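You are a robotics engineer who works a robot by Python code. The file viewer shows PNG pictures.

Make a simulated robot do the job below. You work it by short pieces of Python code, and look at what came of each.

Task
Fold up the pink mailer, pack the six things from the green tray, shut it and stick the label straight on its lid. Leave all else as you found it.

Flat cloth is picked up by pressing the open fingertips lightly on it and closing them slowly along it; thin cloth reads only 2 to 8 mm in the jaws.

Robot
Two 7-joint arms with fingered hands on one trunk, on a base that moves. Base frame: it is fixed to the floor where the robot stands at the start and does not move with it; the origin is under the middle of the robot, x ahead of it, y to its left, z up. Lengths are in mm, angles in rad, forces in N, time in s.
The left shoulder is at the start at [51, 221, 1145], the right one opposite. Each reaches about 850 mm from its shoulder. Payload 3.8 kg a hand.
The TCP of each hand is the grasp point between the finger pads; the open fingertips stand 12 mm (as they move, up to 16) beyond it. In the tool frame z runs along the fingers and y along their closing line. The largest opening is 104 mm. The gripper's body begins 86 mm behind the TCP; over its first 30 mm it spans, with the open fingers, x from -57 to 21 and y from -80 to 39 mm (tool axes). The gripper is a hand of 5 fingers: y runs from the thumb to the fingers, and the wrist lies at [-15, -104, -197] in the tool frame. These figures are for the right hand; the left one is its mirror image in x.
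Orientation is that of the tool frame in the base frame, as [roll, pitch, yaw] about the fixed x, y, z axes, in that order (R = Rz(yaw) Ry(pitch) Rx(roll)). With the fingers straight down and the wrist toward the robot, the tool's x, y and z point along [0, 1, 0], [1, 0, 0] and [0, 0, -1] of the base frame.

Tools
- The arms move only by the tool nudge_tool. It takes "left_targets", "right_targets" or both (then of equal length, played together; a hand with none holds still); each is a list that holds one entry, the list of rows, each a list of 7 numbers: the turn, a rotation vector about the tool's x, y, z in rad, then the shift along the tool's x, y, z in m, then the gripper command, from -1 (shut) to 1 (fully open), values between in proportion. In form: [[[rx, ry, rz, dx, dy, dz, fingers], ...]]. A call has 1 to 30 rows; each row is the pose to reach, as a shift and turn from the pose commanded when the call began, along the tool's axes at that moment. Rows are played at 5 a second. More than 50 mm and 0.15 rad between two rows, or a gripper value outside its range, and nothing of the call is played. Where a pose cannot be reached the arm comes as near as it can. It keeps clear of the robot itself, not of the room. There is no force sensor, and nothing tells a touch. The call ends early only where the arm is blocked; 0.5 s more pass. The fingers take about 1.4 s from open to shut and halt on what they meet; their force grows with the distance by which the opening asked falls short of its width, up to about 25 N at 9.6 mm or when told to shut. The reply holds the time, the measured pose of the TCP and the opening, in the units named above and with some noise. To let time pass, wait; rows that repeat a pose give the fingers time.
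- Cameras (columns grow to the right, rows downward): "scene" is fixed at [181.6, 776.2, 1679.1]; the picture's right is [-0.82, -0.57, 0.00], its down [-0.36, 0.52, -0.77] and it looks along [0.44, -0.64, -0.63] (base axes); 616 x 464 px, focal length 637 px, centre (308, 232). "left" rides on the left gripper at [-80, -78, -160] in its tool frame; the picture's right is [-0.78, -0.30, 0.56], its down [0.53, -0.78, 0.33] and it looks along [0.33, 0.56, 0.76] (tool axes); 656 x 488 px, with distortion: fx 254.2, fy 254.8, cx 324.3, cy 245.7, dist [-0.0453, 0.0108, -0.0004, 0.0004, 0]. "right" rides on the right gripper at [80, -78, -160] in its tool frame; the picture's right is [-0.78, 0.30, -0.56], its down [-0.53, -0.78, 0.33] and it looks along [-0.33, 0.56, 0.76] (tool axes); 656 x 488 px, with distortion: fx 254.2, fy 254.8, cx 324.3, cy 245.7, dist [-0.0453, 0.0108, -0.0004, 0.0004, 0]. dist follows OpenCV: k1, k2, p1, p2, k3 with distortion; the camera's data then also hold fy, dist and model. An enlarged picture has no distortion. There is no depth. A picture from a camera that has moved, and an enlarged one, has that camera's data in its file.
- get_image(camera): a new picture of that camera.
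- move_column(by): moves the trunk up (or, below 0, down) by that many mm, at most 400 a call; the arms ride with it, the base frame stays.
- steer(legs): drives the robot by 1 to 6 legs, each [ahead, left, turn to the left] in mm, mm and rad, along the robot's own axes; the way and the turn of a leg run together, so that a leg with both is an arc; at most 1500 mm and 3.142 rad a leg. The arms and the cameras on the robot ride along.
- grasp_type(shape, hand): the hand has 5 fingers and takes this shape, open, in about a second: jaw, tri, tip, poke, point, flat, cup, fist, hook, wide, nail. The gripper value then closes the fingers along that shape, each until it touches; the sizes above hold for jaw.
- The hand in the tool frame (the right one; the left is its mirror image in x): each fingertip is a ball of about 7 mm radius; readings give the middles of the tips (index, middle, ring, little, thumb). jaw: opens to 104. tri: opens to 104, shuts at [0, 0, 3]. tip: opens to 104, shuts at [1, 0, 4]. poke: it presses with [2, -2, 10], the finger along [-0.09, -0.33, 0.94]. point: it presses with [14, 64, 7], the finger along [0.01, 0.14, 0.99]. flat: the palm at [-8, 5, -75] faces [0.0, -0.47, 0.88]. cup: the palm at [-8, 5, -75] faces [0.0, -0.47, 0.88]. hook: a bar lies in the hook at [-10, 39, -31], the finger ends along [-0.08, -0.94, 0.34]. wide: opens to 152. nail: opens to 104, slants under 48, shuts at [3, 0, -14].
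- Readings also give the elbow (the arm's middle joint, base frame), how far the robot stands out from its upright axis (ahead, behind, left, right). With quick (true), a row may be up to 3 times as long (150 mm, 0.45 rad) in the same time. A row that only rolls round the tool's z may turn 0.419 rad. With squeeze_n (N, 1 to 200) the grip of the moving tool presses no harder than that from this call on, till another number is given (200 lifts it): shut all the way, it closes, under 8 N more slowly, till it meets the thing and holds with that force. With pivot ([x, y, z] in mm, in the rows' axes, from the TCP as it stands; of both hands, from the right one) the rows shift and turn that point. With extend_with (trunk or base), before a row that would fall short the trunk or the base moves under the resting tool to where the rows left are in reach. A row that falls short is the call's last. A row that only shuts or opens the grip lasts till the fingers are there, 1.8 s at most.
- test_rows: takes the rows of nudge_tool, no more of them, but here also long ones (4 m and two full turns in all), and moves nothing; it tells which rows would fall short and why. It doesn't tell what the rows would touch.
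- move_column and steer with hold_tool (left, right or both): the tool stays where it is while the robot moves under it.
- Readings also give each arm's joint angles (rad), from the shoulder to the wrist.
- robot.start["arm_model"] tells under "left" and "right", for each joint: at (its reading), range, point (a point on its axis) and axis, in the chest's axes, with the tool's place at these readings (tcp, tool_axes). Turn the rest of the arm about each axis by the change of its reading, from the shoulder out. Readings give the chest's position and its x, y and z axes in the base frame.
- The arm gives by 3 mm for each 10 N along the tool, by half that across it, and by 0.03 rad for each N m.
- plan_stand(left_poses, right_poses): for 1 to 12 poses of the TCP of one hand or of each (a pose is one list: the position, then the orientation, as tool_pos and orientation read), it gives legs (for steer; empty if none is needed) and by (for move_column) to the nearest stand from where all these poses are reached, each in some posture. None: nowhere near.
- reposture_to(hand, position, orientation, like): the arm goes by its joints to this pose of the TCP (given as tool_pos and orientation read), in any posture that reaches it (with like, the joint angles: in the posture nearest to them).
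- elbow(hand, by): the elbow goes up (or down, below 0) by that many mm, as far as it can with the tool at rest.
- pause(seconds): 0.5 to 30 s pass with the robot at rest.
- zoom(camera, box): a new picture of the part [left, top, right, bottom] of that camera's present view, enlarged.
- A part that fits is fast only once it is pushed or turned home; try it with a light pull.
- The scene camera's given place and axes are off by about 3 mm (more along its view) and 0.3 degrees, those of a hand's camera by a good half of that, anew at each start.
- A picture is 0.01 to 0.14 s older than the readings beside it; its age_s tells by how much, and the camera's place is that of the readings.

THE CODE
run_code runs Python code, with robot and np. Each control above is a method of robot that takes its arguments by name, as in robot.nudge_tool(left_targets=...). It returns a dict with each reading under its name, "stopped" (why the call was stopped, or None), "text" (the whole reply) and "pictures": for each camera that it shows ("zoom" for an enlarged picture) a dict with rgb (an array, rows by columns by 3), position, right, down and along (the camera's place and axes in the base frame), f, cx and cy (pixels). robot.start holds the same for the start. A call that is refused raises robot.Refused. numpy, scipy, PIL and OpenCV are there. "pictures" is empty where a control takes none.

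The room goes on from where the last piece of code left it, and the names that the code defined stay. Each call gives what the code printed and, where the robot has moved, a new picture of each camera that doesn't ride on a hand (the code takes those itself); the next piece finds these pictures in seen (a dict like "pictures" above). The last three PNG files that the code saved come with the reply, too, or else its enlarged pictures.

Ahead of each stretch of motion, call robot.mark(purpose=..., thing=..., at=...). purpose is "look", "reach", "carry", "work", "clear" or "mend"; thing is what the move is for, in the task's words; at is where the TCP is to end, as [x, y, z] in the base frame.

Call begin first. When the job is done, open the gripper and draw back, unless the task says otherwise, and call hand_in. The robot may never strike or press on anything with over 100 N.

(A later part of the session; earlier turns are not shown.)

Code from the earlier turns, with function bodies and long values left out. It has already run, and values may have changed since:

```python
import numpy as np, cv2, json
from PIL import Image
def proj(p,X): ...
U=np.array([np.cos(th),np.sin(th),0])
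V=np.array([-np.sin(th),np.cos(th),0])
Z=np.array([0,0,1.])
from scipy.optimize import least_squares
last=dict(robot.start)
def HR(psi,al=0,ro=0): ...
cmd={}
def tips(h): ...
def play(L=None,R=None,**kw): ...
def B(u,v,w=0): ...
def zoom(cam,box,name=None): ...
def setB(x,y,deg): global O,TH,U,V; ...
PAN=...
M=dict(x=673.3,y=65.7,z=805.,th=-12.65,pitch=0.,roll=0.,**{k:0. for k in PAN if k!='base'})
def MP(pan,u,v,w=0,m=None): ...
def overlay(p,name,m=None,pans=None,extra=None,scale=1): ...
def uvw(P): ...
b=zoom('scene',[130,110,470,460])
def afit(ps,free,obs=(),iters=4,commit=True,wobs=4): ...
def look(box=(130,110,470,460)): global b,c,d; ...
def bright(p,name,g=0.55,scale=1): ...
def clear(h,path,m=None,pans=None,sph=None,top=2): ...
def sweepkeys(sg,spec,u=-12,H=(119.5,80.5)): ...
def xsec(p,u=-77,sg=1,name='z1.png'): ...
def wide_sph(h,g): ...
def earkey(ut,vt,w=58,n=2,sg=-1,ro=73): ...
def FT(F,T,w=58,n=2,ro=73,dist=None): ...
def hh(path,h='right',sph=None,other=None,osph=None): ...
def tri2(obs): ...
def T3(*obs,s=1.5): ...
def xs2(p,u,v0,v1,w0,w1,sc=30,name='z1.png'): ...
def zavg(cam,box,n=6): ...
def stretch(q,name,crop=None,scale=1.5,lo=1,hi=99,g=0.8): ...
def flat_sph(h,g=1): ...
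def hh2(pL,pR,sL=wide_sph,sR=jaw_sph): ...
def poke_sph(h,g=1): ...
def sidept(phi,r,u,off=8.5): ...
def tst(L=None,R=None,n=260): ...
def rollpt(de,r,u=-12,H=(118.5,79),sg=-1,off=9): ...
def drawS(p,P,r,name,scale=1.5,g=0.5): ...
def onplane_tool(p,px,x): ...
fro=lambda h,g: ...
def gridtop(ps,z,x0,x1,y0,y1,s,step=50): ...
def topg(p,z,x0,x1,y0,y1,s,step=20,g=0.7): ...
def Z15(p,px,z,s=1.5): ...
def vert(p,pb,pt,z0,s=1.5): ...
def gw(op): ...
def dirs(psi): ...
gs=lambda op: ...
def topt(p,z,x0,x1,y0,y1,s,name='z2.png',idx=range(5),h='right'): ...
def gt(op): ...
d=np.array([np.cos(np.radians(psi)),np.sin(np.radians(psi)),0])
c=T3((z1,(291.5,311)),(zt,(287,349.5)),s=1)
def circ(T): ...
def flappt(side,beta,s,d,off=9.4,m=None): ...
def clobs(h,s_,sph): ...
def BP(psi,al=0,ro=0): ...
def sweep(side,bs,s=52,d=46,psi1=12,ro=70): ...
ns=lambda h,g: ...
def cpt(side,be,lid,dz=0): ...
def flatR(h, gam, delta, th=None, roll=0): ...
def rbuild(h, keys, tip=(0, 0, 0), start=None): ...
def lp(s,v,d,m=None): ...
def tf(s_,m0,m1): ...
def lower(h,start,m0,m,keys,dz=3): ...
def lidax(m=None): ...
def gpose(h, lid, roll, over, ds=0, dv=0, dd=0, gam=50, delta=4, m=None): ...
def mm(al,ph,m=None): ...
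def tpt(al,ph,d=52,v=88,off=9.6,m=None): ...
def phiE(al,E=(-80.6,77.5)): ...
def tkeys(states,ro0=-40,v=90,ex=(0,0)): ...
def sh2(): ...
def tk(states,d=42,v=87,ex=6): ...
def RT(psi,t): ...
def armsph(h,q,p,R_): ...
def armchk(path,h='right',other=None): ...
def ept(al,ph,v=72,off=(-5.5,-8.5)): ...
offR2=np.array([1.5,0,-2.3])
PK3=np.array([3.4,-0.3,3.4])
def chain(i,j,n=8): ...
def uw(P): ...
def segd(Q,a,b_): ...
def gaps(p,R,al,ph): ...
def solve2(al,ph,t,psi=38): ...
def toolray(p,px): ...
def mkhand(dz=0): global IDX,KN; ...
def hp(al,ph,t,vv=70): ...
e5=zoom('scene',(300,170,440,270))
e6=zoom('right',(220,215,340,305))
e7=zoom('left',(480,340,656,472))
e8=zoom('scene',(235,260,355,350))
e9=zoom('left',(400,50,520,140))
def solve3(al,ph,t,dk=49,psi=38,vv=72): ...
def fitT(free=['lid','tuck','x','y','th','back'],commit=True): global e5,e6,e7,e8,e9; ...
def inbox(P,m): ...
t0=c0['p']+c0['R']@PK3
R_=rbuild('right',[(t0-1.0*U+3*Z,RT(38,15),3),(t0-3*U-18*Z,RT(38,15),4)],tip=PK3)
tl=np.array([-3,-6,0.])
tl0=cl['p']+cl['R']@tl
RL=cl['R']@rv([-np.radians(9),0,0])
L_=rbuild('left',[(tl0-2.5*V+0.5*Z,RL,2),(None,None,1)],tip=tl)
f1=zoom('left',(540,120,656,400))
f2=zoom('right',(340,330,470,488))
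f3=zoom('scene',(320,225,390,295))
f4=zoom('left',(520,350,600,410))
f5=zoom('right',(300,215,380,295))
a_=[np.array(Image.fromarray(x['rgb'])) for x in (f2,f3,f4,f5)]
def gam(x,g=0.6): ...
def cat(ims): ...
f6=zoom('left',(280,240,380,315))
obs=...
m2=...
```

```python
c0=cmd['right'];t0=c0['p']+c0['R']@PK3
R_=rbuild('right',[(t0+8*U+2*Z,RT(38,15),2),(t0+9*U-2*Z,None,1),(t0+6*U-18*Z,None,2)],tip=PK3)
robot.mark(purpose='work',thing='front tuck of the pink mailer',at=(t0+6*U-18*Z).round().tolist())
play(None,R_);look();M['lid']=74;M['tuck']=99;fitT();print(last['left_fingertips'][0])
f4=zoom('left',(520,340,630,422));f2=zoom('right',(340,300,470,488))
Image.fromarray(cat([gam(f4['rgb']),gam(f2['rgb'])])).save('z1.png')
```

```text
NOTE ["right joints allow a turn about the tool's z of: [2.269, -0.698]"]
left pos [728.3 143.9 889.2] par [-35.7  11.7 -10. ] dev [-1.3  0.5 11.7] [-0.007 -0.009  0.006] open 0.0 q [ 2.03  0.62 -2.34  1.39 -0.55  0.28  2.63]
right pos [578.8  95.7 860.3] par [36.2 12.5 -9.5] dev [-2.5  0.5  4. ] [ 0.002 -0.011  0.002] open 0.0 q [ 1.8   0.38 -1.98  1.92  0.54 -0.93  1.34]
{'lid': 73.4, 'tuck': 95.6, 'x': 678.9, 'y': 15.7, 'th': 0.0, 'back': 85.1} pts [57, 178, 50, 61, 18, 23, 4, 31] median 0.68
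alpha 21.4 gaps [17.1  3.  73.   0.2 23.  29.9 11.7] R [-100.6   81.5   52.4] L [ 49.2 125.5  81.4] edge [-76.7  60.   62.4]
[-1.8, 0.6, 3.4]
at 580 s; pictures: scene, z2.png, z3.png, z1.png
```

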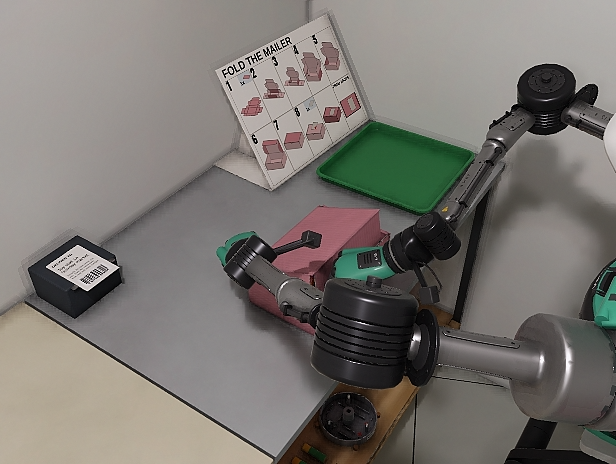

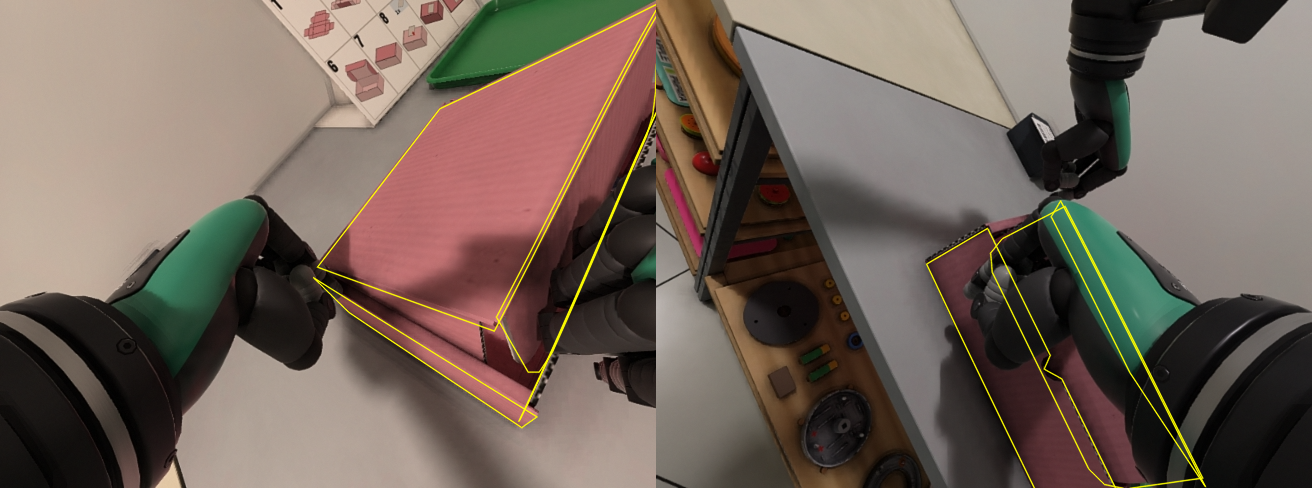

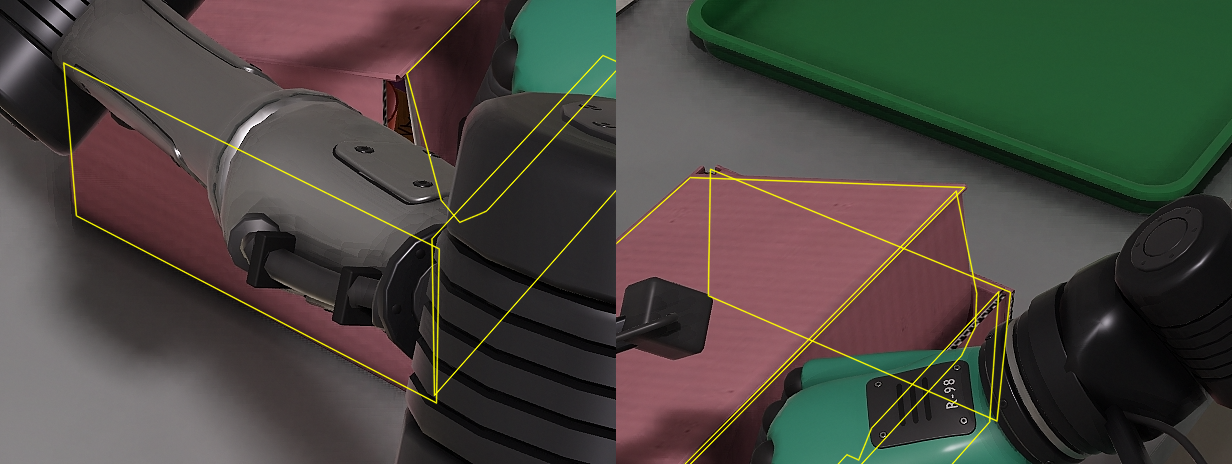

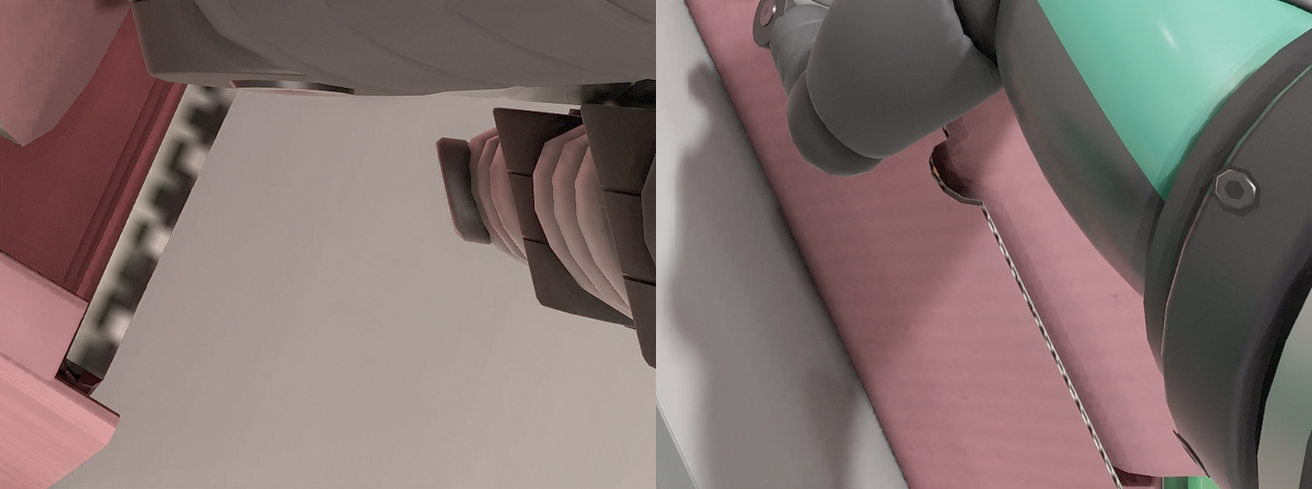

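```python
c0=cmd['right'];t0=c0['p']+c0['R']@PK3
RQ=HR(*BP(32,14,0))
def lpt(al,s=136,v=15,off=8.7): return MP('lid',157+s,v,-off,mm(al,95))
print(uvw(t0),uvw(lpt(21.4)),uvw(lpt(0)))
R_=rbuild('right',[(t0-14*U+2*Z,None,2),(B(-116,52,100),RT(37,15),2),(B(-90,25,148),RQ,2),(lpt(21.4)+9*Z,RQ,2)],tip=PK3)
clear('right',R_,pans=['lid','tuck','front'],sph=poke_sph);armchk(R_[1::2]);print(tst(None,R_))
```

```text
[-98.813  82.054  47.413] [-38.216  15.    133.513] [-50.402  15.     84.42 ]
0 [-106.   80.   52.] [(3, 'tuck', 'f2mid'), (15, 'front', 'f2mid')] low 846 f0tip
1 [-111.   80.   53.] [(8, 'tuck', 'f2mid'), (18, 'front', 'f2mid')] low 848 f0tip
2 [-114.   68.   73.] [(16, 'tuck', 'f2mid'), (20, 'lid', 'f3mid')] low 867 f0tip
3 [-115.   49.  104.] [(27, 'lid', 'f2mid'), (27, 'tuck', 'f2mid')] low 898 f0tip
4 [-106.   34.  134.] [(38, 'tuck', 'f0tip'), (40, 'lid', 'f0tip')] low 928 f0tip
5 [-89.  22. 151.] [(26, 'lid', 'f0tip'), (26, 'tuck', 'f0tip')] low 946 f0tip
6 [-67.  15. 151.] [(9, 'lid', 'f0tip'), (9, 'tuck', 'f0tip')] low 945 f0tip
7 [-37.  12. 146.] [(8, 'lid', 'f0tip'), (14, 'tuck', 'f0tip')] low 940 f0tip
0 0.0 [ 1.8   0.39 -1.98  1.95  0.54 -0.95  1.35] 79 cam hand elb [ 411. -283. 1153.]
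1 0.0 [ 1.92  0.52 -1.95  2.07  0.67 -0.94  1.27] 65 cam hand elb [ 394. -318. 1185.]
2 0.0 [ 1.97  0.68 -1.9   2.06  0.83 -0.82  1.21] 77 cam hand elb [ 369. -359. 1195.]
3 0.0 [ 1.96  0.64 -1.92  1.87  0.92 -0.7   1.08] 93 cam hand elb [ 376. -349. 1193.]
every row is in reach
at 580 s; pictures: scene
```

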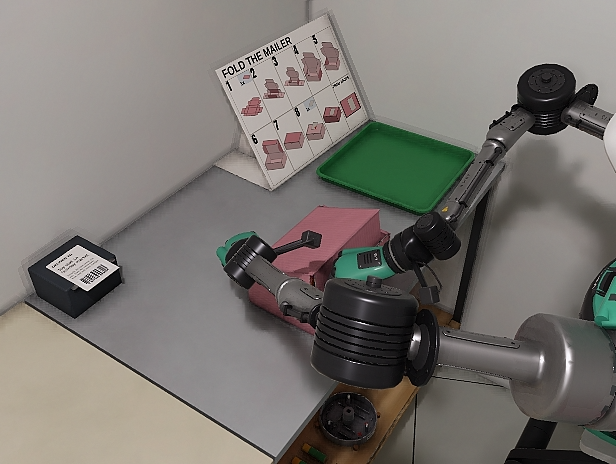

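```python
R_=rbuild('right',[(t0-14*U+2*Z,None,2),(B(-116,52,102),RT(37,15),2),(B(-90,25,155),RQ,2),(lpt(21.4)+12*Z-3*U,RQ,2)],tip=PK3)
robot.mark(purpose='reach',thing='lid of the pink mailer',at=(lpt(21.4)+10*Z).round().tolist())
play(None,R_);look();fitT();print(last['left_fingertips'][0])
```

```text
NOTE ["right joints allow a turn about the tool's z of: [2.443, -0.349]"]
left pos [729.3 142.8 890.3] par [-35.7  11.8 -10.1] dev [-0.3 -0.6 12.8] [-0.01  -0.011  0.006] open 0.0 q [ 2.02  0.62 -2.33  1.38 -0.55  0.28  2.63]
right pos [637.6  29.  956.3] par [31.9 14.  -0.2] dev [-1.4  1.4  2.4] [-0.003 -0.001 -0.003] open 0.0 q [ 1.98  0.64 -1.93  1.9   0.92 -0.71  1.09]
{'lid': 75.5, 'tuck': 95.6, 'x': 680.4, 'y': 13.9, 'th': -1.4, 'back': 83.8} pts [31, 161, 146, 42, 43, 24, 3, 30] median 0.57
alpha 20.7 gaps [12.1  0.   0.  48.2  0.   0.  71. ] R [-43.8  16.  148.7] L [ 46.6 126.   82.3] edge [-74.7  60.   60.3]
[-2.3, 2.1, 4.0]
at 582 s; pictures: scene, z1.png, z2.png, z3.png
```

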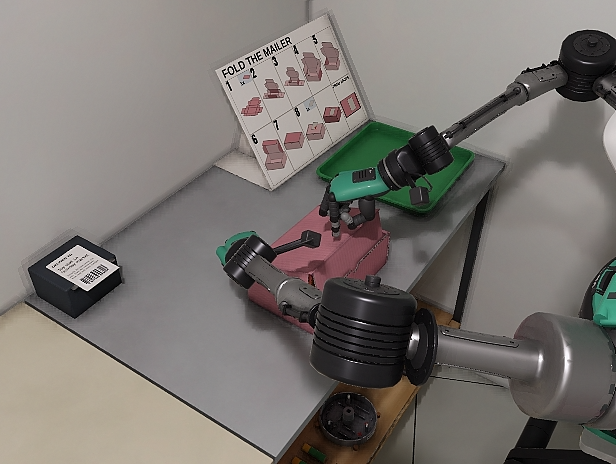

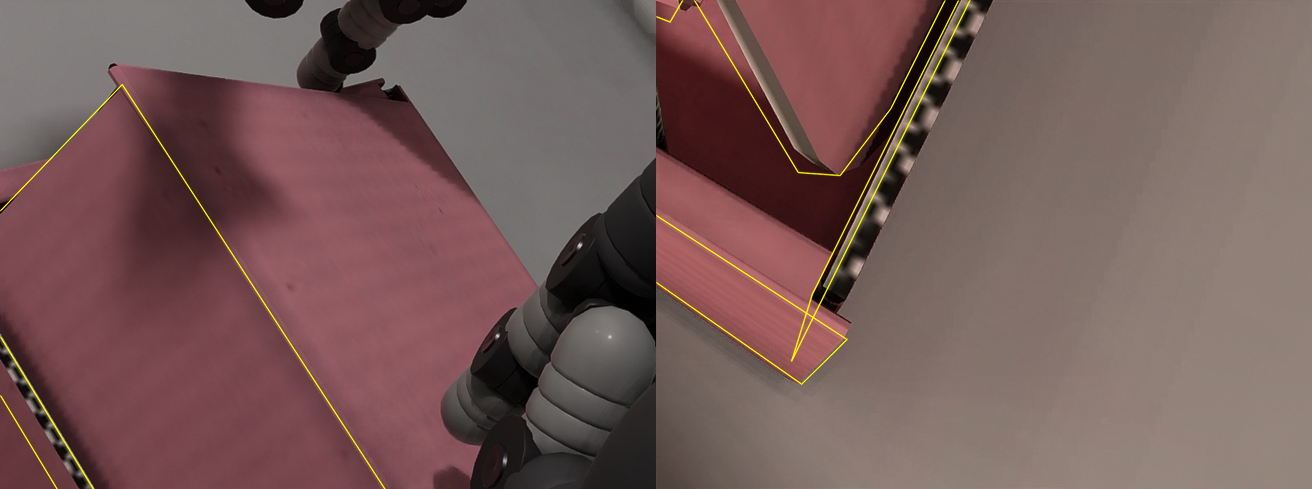

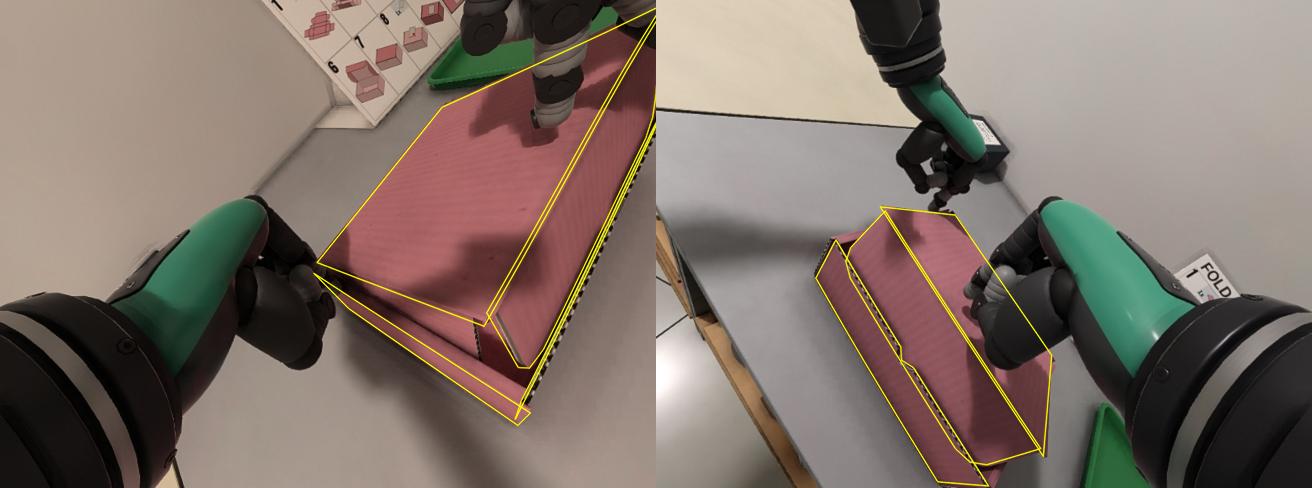

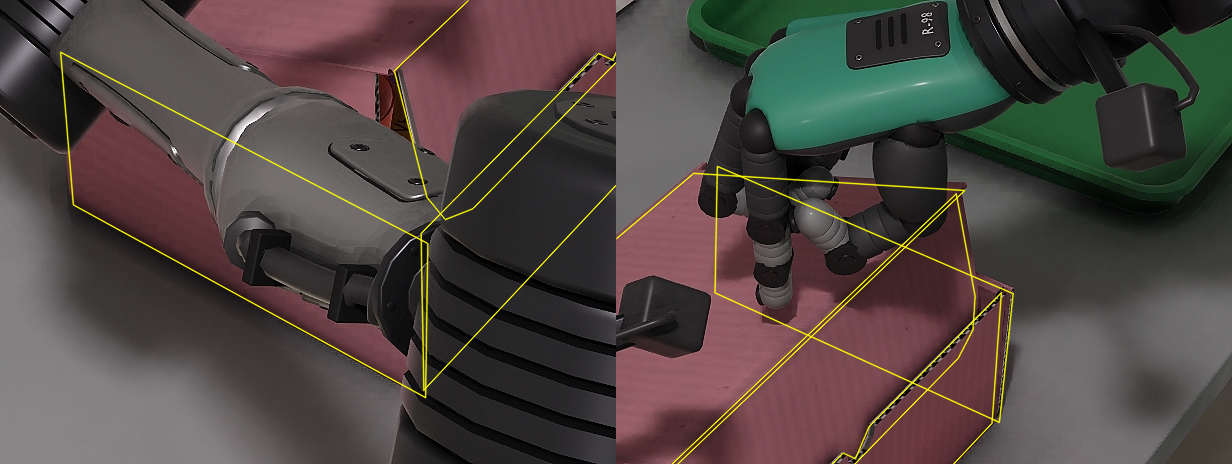

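```python
robot.mark(purpose='work',thing='lid of the pink mailer',at=lpt(0).round().tolist())
R_=rbuild('right',[(lpt(19,s=138)+offR2-1*U,RQ,2),(lpt(8,s=138)+offR2-3*U-1*Z,RQ,3)],tip=PK3)
play(None,R_);look();M['lid']=180-8-M['back'];M['tuck']=87;fitT();print(last['right_fingertips'][0])
```

```text
NOTE ["right joints allow a turn about the tool's z of: [2.443, -0.349]"]
left pos [729.7 143.4 890.5] par [-35.9  11.8 -10. ] dev [ 0.1  0.  13. ] [-0.009 -0.011  0.004] open 0.0 q [ 2.02  0.62 -2.33  1.38 -0.55  0.27  2.63]
right pos [632.2  28.1 911.9] par [31.8 14.1 -0.1] dev [-0.2  1.1  3.5] [-0.    -0.002 -0.004] open 0.0 q [ 1.86  0.64 -1.93  1.9   0.75 -0.7   1.18]
{'lid': 145.9, 'tuck': 358.2, 'x': 681.9, 'y': 14.7, 'th': -1.3, 'back': 85.2} pts [46, 151, 162, 41, 49, 16, 15, 22] median 1.29
alpha -51.2 gaps [144.7   0.    0.  178.7   0.    0.   30.4] R [-47.6  15.4 104. ] L [ 45.3 125.7  82.3] edge [-57.8  60.  -99.3]
[1.3, 2.9, 3.7]
at 584 s; pictures: scene, z1.png, z2.png, z3.png
```

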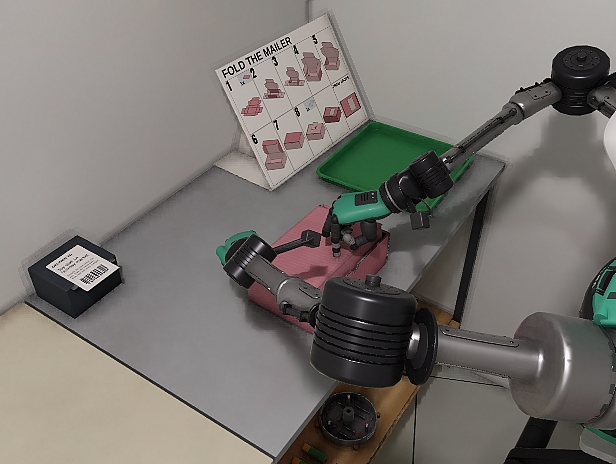

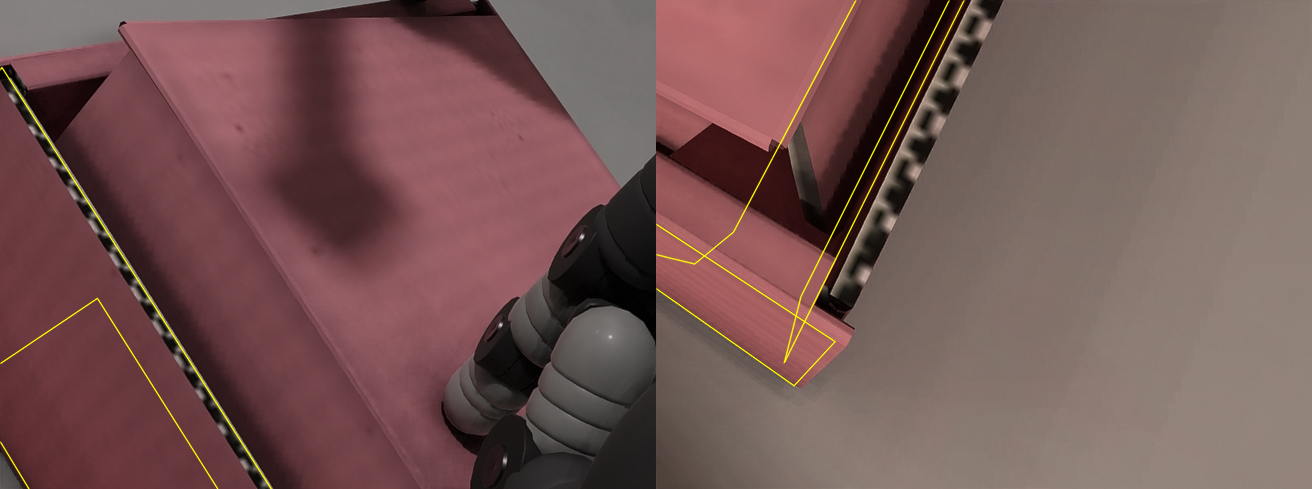

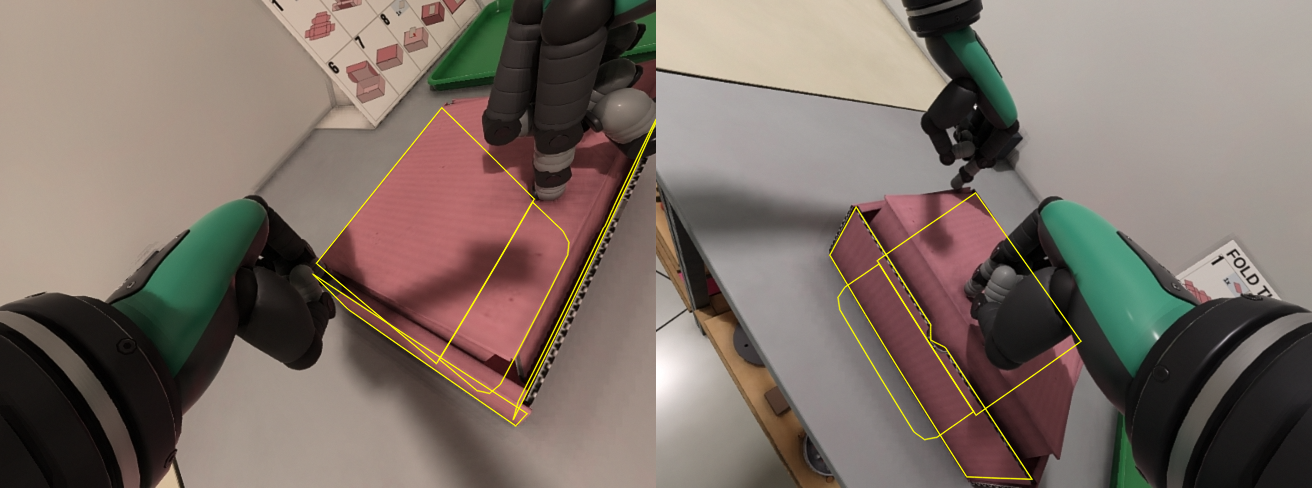

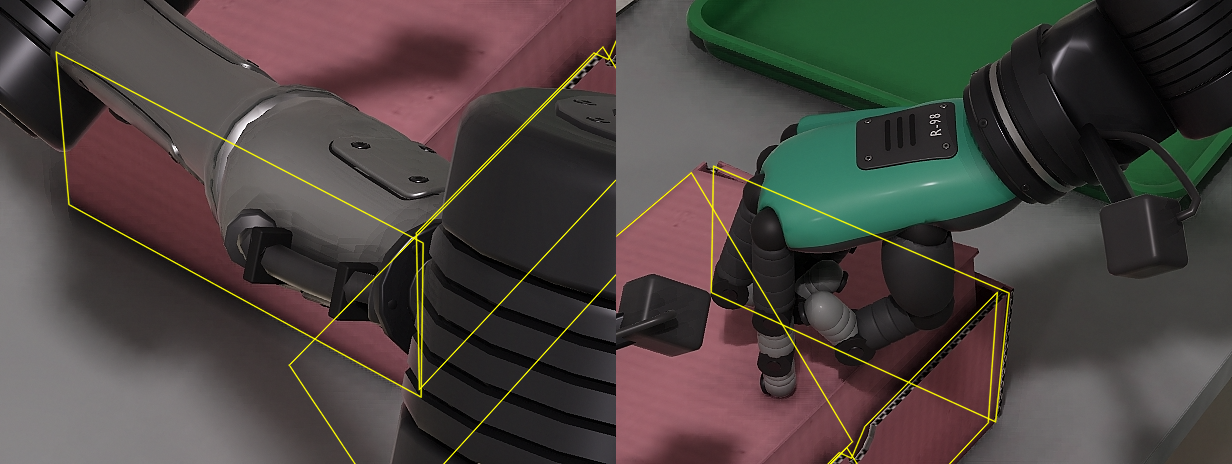

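```python
M.update(x=680.6,y=14.1,th=-1.4,back=84,lid=88,tuck=87);setB(M['x'],M['y'],M['th'])
c0=cmd['right'];t0=c0['p']+c0['R']@PK3;print(uvw(t0))
R_=rbuild('right',[(B(-53,15,84)+offR2,RQ,3),(B(-57,15,79)+offR2,RQ,2)],tip=PK3)
play(None,R_);look();print(last['right_fingertips'][0],uvw(tips('right')[0]),uvw(tips('left')[0]))
def views(m=None):
    global e5,e6,e7,e8,e9
    e5=zoom('scene',(290,180,410,270));e6=zoom('right',(150,150,350,300));e7=zoom('left',(440,320,616,452));e8=zoom('scene',(235,250,355,340));e9=zoom('left',(400,60,520,150))
    Image.fromarray(cat([gam(e6['rgb']),gam(e7['rgb'])])).save('z1.png')
    Image.fromarray(cat([c['rgb'],d['rgb']])).save('z2.png')
    Image.fromarray(cat([gam(e9['rgb']),gam(e5['rgb'])])).save('z3.png')
views()
```

```text
[-49.898  14.842 100.076]
NOTE ["right joints allow a turn about the tool's z of: [2.443, -0.349]"]
left pos [730.1 143.3 890.3] par [-35.7  11.9 -10. ] dev [ 0.5 -0.1 12.8] [-0.009 -0.012  0.007] open 0.0 q [ 2.02  0.62 -2.33  1.38 -0.55  0.27  2.63]
right pos [626.2  26.4 887.2] par [31.8 14.1 -0.1] dev [-0.6 -0.9  2.1] [-0.    -0.002 -0.004] open 0.0 q [ 1.81  0.64 -1.94  1.9   0.65 -0.7   1.23]
[1.7, 1.5, 2.7] [-53.848  13.544  79.944] [ 46.162 127.319  82.572]
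at 585 s; pictures: scene, z1.png, z2.png, z3.png
```

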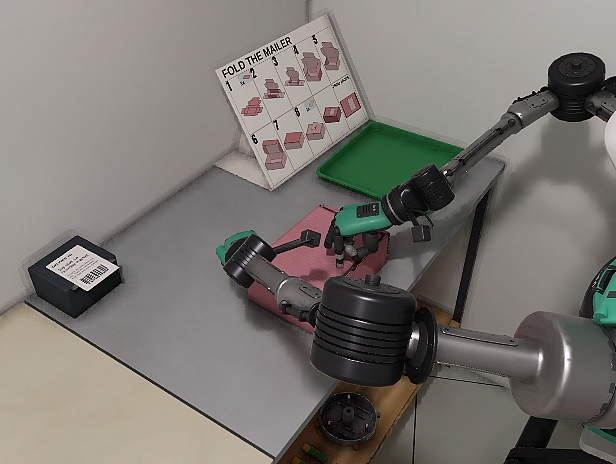

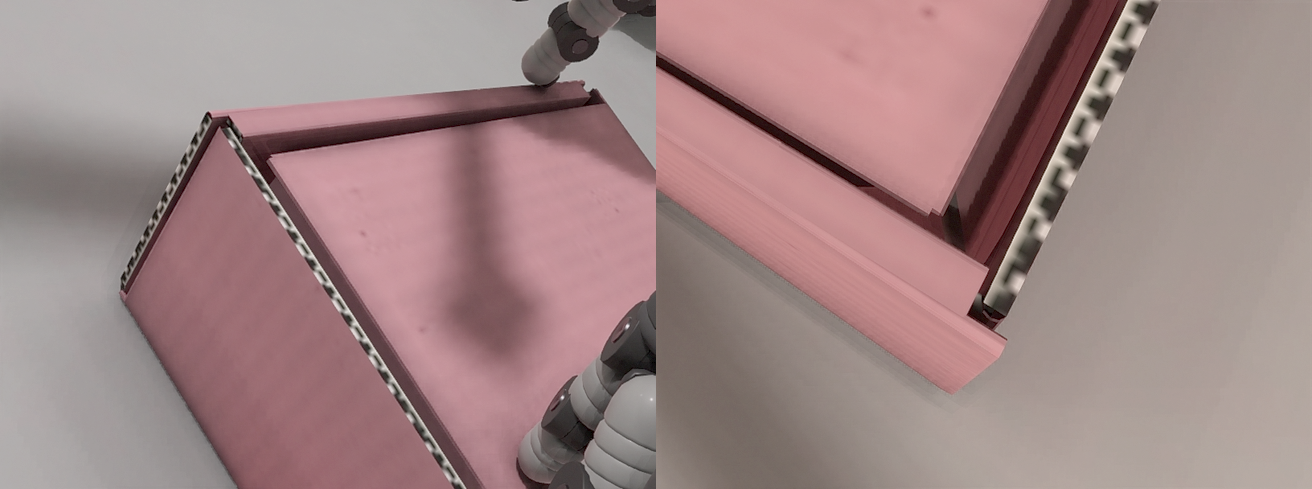

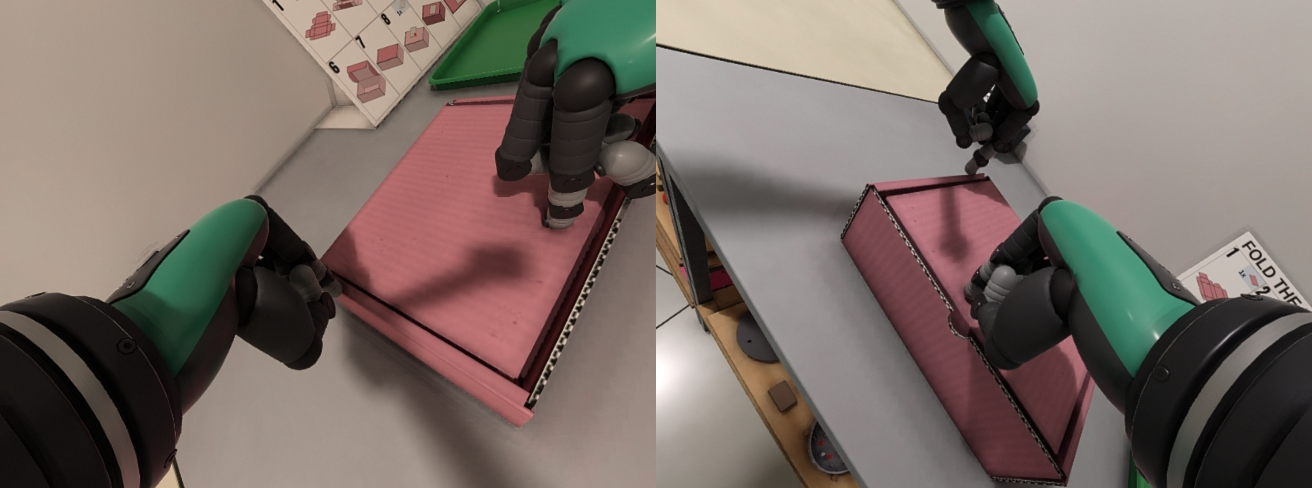

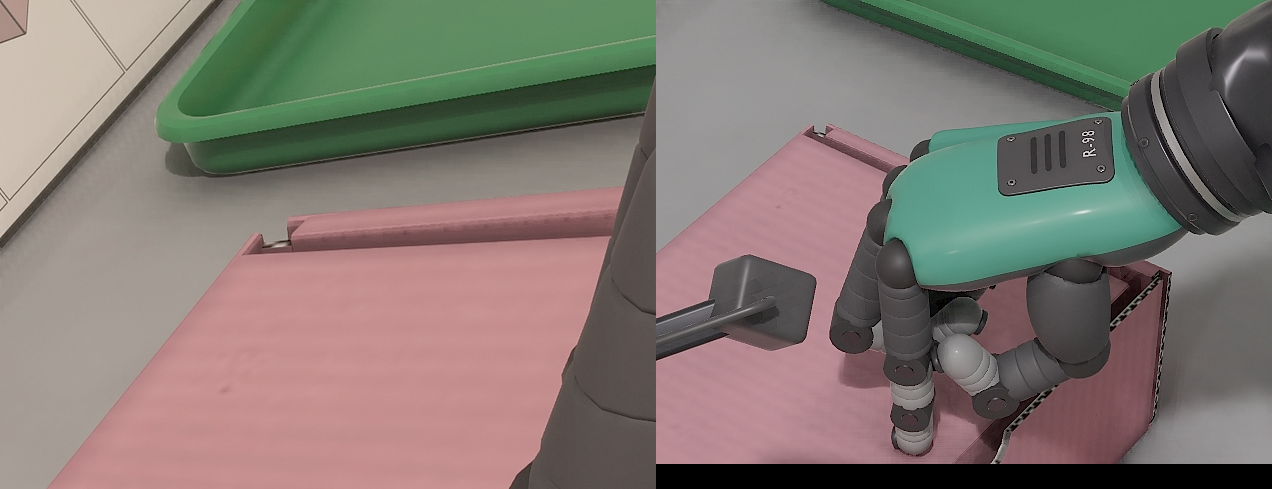

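```python
for k in ['back','oR','sR','ebR','iR']: print(k,PAN[k])
M.update(lid=98,tuck=82)
def cfit(obs,free,m=None):
    m=dict(m or M)
    def f(x):
        q=dict(m);q.update(zip(free,x));r=[]
        for p,pan,a,px in obs:
            X=MP(pan,*a,m=q);r.append((proj(p,X)[0]-px)*np.linalg.norm(X-p['position'])/p['f'])
        return np.concatenate(r)
    s=least_squares(f,[m[k] for k in free],loss='soft_l1');m.update(zip(free,map(float,s.x)));print({k:round(m[k],1) for k in free},s.fun.round(1));return m
Image.fromarray(cat([overlay(e6,None,pans=['front','lid','sL','back']),overlay(e7,None,pans=['front','lid','sL'])])).save('z1.png')
Image.fromarray(cat([overlay(e9,None,pans=['back','lid','sR']),overlay(e5,None,pans=['front','lid','sR','back'])])).save('z2.png')
g1=zoom('right',(290,160,350,205));g2=zoom('scene',(230,255,300,325));Image.fromarray(cat([gam(g1['rgb']),gam(g2['rgb'])])).save('z3.png')
```

```text
back ('base', (79, 0), (0, -1), [(79, -120), (157, -120), (157, 120), (79, 120)])
oR ('base', (0, -123.5), (-1, 0), [(-80.5, -123.5), (-80.5, -201), (80.5, -201), (80.5, -123.5)])
sR ('oR', (0, -201), (-1, 0), [(-77, -201), (-77, -207.5), (77, -207.5), (77, -201)])
ebR ('back', (0, -120), (-1, 0), [(82, -120), (82, -191), (85, -195), (139, -195), (151, -172), (155, -120)])
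iR ('sR', (0, -207.5), (-1, 0), [(-77, -207.5), (-73.5, -283.5), (-57, -283.5), (-55, -286.5), (-29, -286.5), (-27, -283.5), (27, -283.5), (29, -286.5), (55, -286.5), (57, -283.5), (73.5, -283.5), (77, -207.5)])
at 585 s; pictures: z1.png, z2.png, z3.png
```

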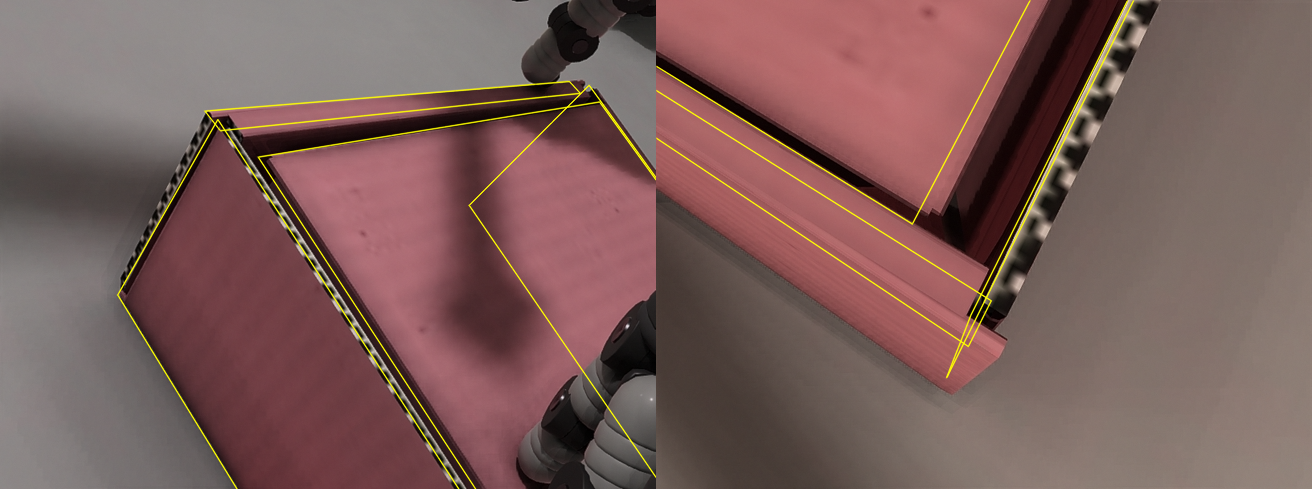

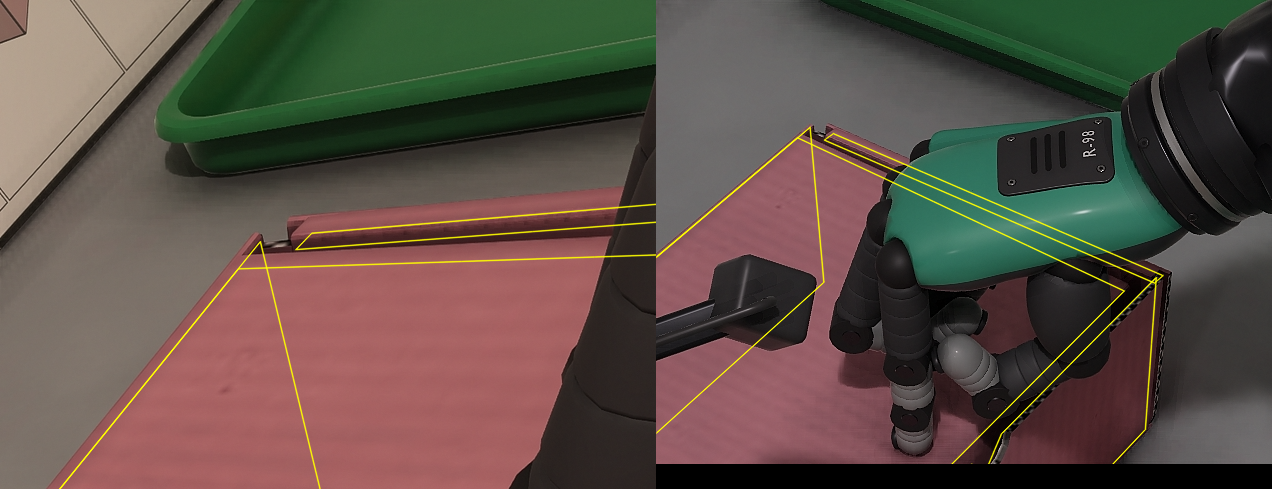

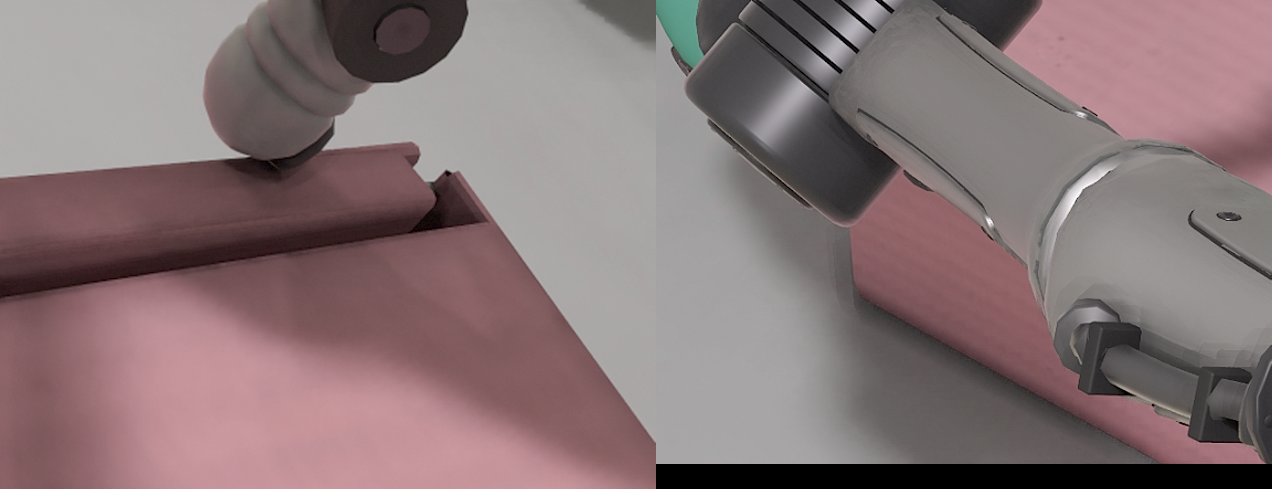

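```python
R_=rbuild('right',[(B(-58,15,73)+offR2,RQ,2),(B(-68,15,72.5)+offR2,RQ,4)],tip=PK3)
robot.mark(purpose='work',thing='lid of the pink mailer',at=B(-66,15,78).round().tolist())
play(None,R_);look();print(last['right_fingertips'][0],uvw(tips('right')[0]),uvw(tips('left')[0]));views()
```

```text
NOTE ["right joints allow a turn about the tool's z of: [2.443, -0.524]"]
left pos [731.5 142.6 889.5] par [-35.7  11.9 -10. ] dev [ 1.9 -0.8 12. ] [-0.009 -0.012  0.007] open 0.0 q [ 2.02  0.62 -2.33  1.38 -0.55  0.27  2.63]
right pos [618.4  26.4 886.1] par [31.6 14.7 -0.2] dev [ 2.6 -1.2  7.5] [ 0.004 -0.012 -0.007] open 0.0 q [ 1.79  0.66 -1.93  1.94  0.61 -0.72  1.26]
[0.9, 6.2, 4.9] [-56.898  15.471  77.931] [ 47.579 126.654  81.772]
at 587 s; pictures: scene, z1.png, z2.png, z3.png
```

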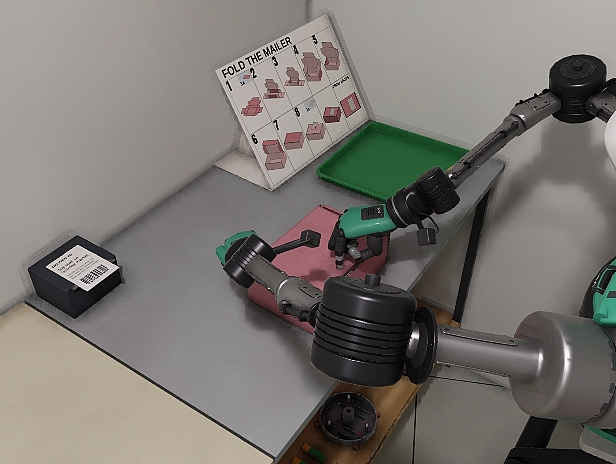

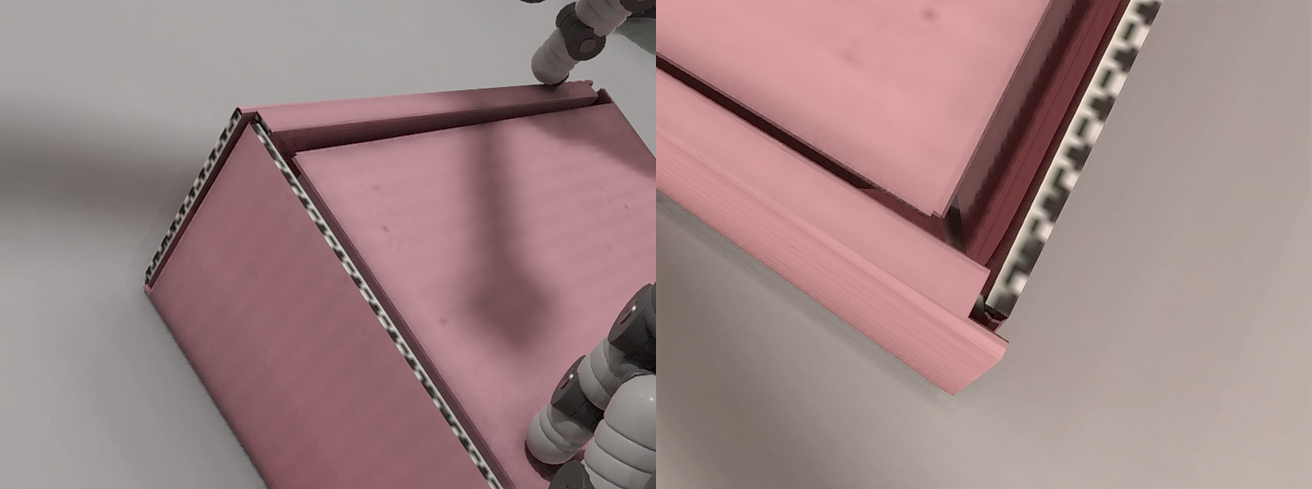

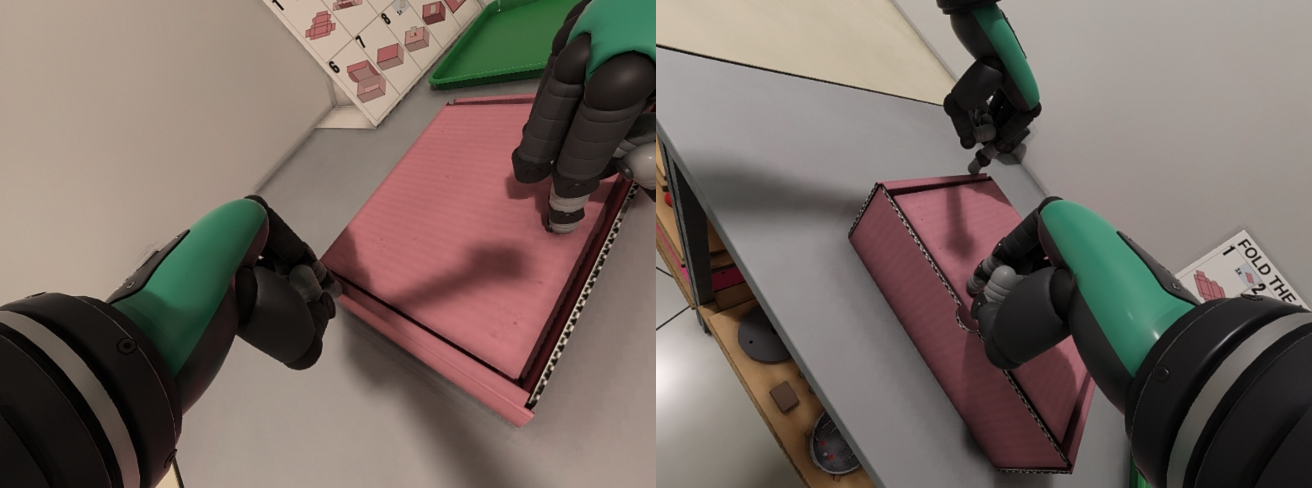

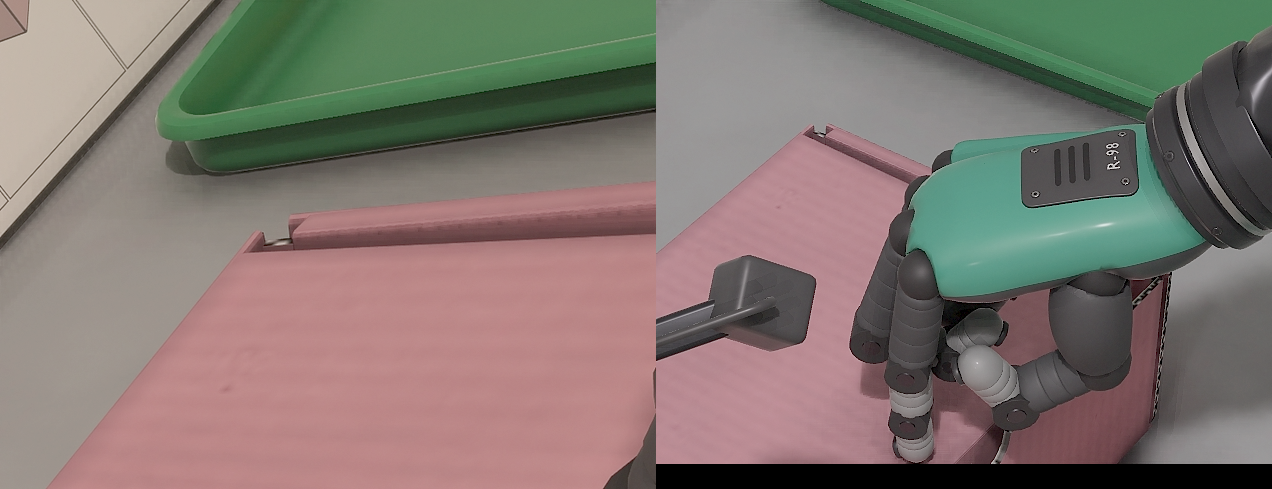

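```python
PL3=np.array([-3.4,-0.3,3.4]);RLq=cmd['left']['R'];offL2=np.array([1.5,0,-2.0])
L_=rbuild('left',[(B(55,125,97)+offL2,RLq,2),(B(98,92,98)+offL2,RLq,2),(B(103,62,70)+offL2,RLq,3)],tip=PL3)
R_=rbuild('right',[(B(-64,18,94)+offR2,RQ,2),(B(-93,40,93)+offR2,RQ,2),(B(-96,55,67)+offR2,RT(32,22),3)],tip=PK3)
L2=rbuild('left',[(B(76,62,70)+offL2,RLq,4)],tip=PL3,start=L_[-1]);R2=rbuild('right',[(B(-77,55,67)+offR2,RT(32,22),4)],tip=PK3,start=R_[-1])
print(tst(L_+L2,R_+R2));hh2((L_+L2)[::2],(R_+R2)[::2],poke_sph,poke_sph)
clear('left',[dict(s,p=s['p']-offL2) for s in L_+L2[-1:]],pans=['lid','back','sL'],sph=poke_sph,top=3);clear('right',[dict(s,p=s['p']-offR2) for s in R_+R2[-1:]],pans=['lid','front'],sph=poke_sph)
S_,nm=poke_sph('left');print([(n,round(uvw(L2[-1]['p']-offL2+RLq@s[:3])[2]-s[3])) for s,n in zip(S_,nm)])
```

```text
every row is in reach
0 109 cam f0kn | 1 94 cam f0kn | 2 84 cam f0kn | 3 78 cam f2kn | 4 64 cam f2kn | 5 53 cam f1kn | 
0 [ 48. 130.  92.] [(5, 'sL', 'f0tip'), (12, 'lid', 'f0tip'), (34, 'back', 'f0tip')] low 887 f0tip
1 [ 57. 128. 100.] [(12, 'sL', 'f0tip'), (17, 'lid', 'f0tip'), (29, 'back', 'f0tip')] low 895 f0tip
2 [ 80. 115. 100.] [(13, 'lid', 'f0tip'), (13, 'sL', 'f0tip'), (14, 'back', 'f0tip')] low 895 f0tip
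3 [100.  95. 101.] [(16, 'back', 'f0tip'), (16, 'lid', 'f0tip'), (30, 'sL', 'f0tip')] low 896 f0tip
4 [103.  83.  97.] [(14, 'back', 'f0tip'), (14, 'lid', 'f0tip'), (38, 'sL', 'f0tip')] low 892 f0tip
5 [104.  73.  87.] [(9, 'back', 'f0tip'), (9, 'lid', 'f0tip'), (34, 'sL', 'thdist')] low 882 f0tip
6 [105.  65.  73.] [(9, 'back', 'f0tip'), (10, 'lid', 'f0tip'), (29, 'sL', 'thdist')] low 868 f0tip
7 [78. 65. 73.] [(-2, 'lid', 'f0tip'), (1, 'back', 'f0tip'), (29, 'sL', 'thdist')] low 868 f0tip
0 [-63.  13.  91.] [(8, 'lid', 'f0tip'), (9, 'front', 'f0tip')] low 885 f0tip
1 [-63.  15.  97.] [(14, 'front', 'f0tip'), (15, 'lid', 'f0tip')] low 892 f0tip
2 [-77.  25.  97.] [(9, 'front', 'f0tip'), (17, 'lid', 'f0tip')] low 892 f0tip
3 [-92.  37.  96.] [(14, 'front', 'f0tip'), (25, 'lid', 'f0tip')] low 891 f0tip
4 [-93.  44.  92.] [(13, 'front', 'f0tip'), (24, 'lid', 'f0tip')] low 887 f0tip
5 [-95.  49.  83.] [(10, 'front', 'f0tip'), (21, 'lid', 'f0tip')] low 878 f0tip
6 [-95.  52.  71.] [(10, 'front', 'f0tip'), (20, 'lid', 'f0tip')] low 865 f0tip
7 [-76.  52.  71.] [(-8, 'front', 'f0tip'), (2, 'lid', 'f0tip')] low 865 f0tip
[('f0tip', 63), ('f0dist', 82), ('f0mid', 104), ('f0prox', 122), ('f0kn', 136), ('f1tip', 108), ('f1dist', 101), ('f1mid', 107), ('f1kn', 132), ('f2tip', 112), ('f2mid', 103), ('f2kn', 129), ('f3tip', 116), ('f3mid', 106), ('f3kn', 127), ('thtip', 105), ('thdist', 91), ('thmid', 108), ('thbase', 133), ('palm1', 135), ('palm2', 132), ('body', 148), ('wrist', 191), ('cam', 199)]
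at 587 s; pictures: scene
```

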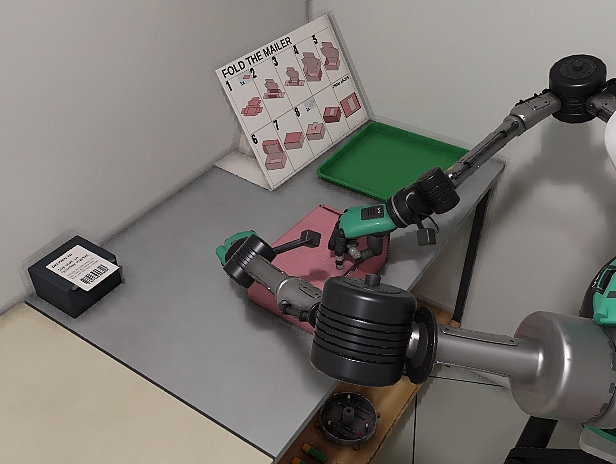

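```python
L_=rbuild('left',[(B(55,125,97)+offL2,RLq,2),(B(98,92,98)+offL2,RLq,2),(B(101,62,67)+offL2,RLq,3)],tip=PL3)
R_=rbuild('right',[(B(-64,18,94)+offR2,RQ,2),(B(-93,40,93)+offR2,RQ,2),(B(-94,57,66)+offR2,RT(32,22),3)],tip=PK3)
robot.mark(purpose='reach',thing='walls of the pink mailer',at=B(101,62,68).round().tolist())
play(L_,R_);look();print(uvw(tips('right')[0]),uvw(tips('left')[0]))
sh2();e8=zoom('scene',(230,180,410,345));overlay(e8,'z1.png',pans=['lid','front','oL','back'],extra=np.vstack([tips('left')[:1],tips('right')[:1]]))
```

```text
NOTE ["left joints allow a turn about the tool's z of: [0.524, -0.175]", "right joints allow a turn about the tool's z of: [1.92, -1.047]"]
left pos [785.6  76.5 875.3] par [-36.1  11.1 -10. ] dev [-1.  -0.5  2.5] [-0.002 -0.002 -0.002] open 0.0 q [ 1.85  0.34 -2.23  0.98 -0.48  0.38  2.62]
right pos [589.3  69.9 874.4] par [ 28.7  19.  -11.6] dev [-0.8 -0.7  1.8] [-0.001 -0.002 -0.   ] open 0.0 q [ 1.74  0.45 -1.95  2.    0.35 -1.08  1.44]
[-91.168  56.422  66.971] [100.459  63.402  68.44 ]
R [-91.2  56.4  67. ] L [100.5  63.4  68.4] [2.2, 1.9, 2.8] [-2.6, -2.0, 2.0]
at 589 s; pictures: scene, z3.png, z2.png, z1.png
```

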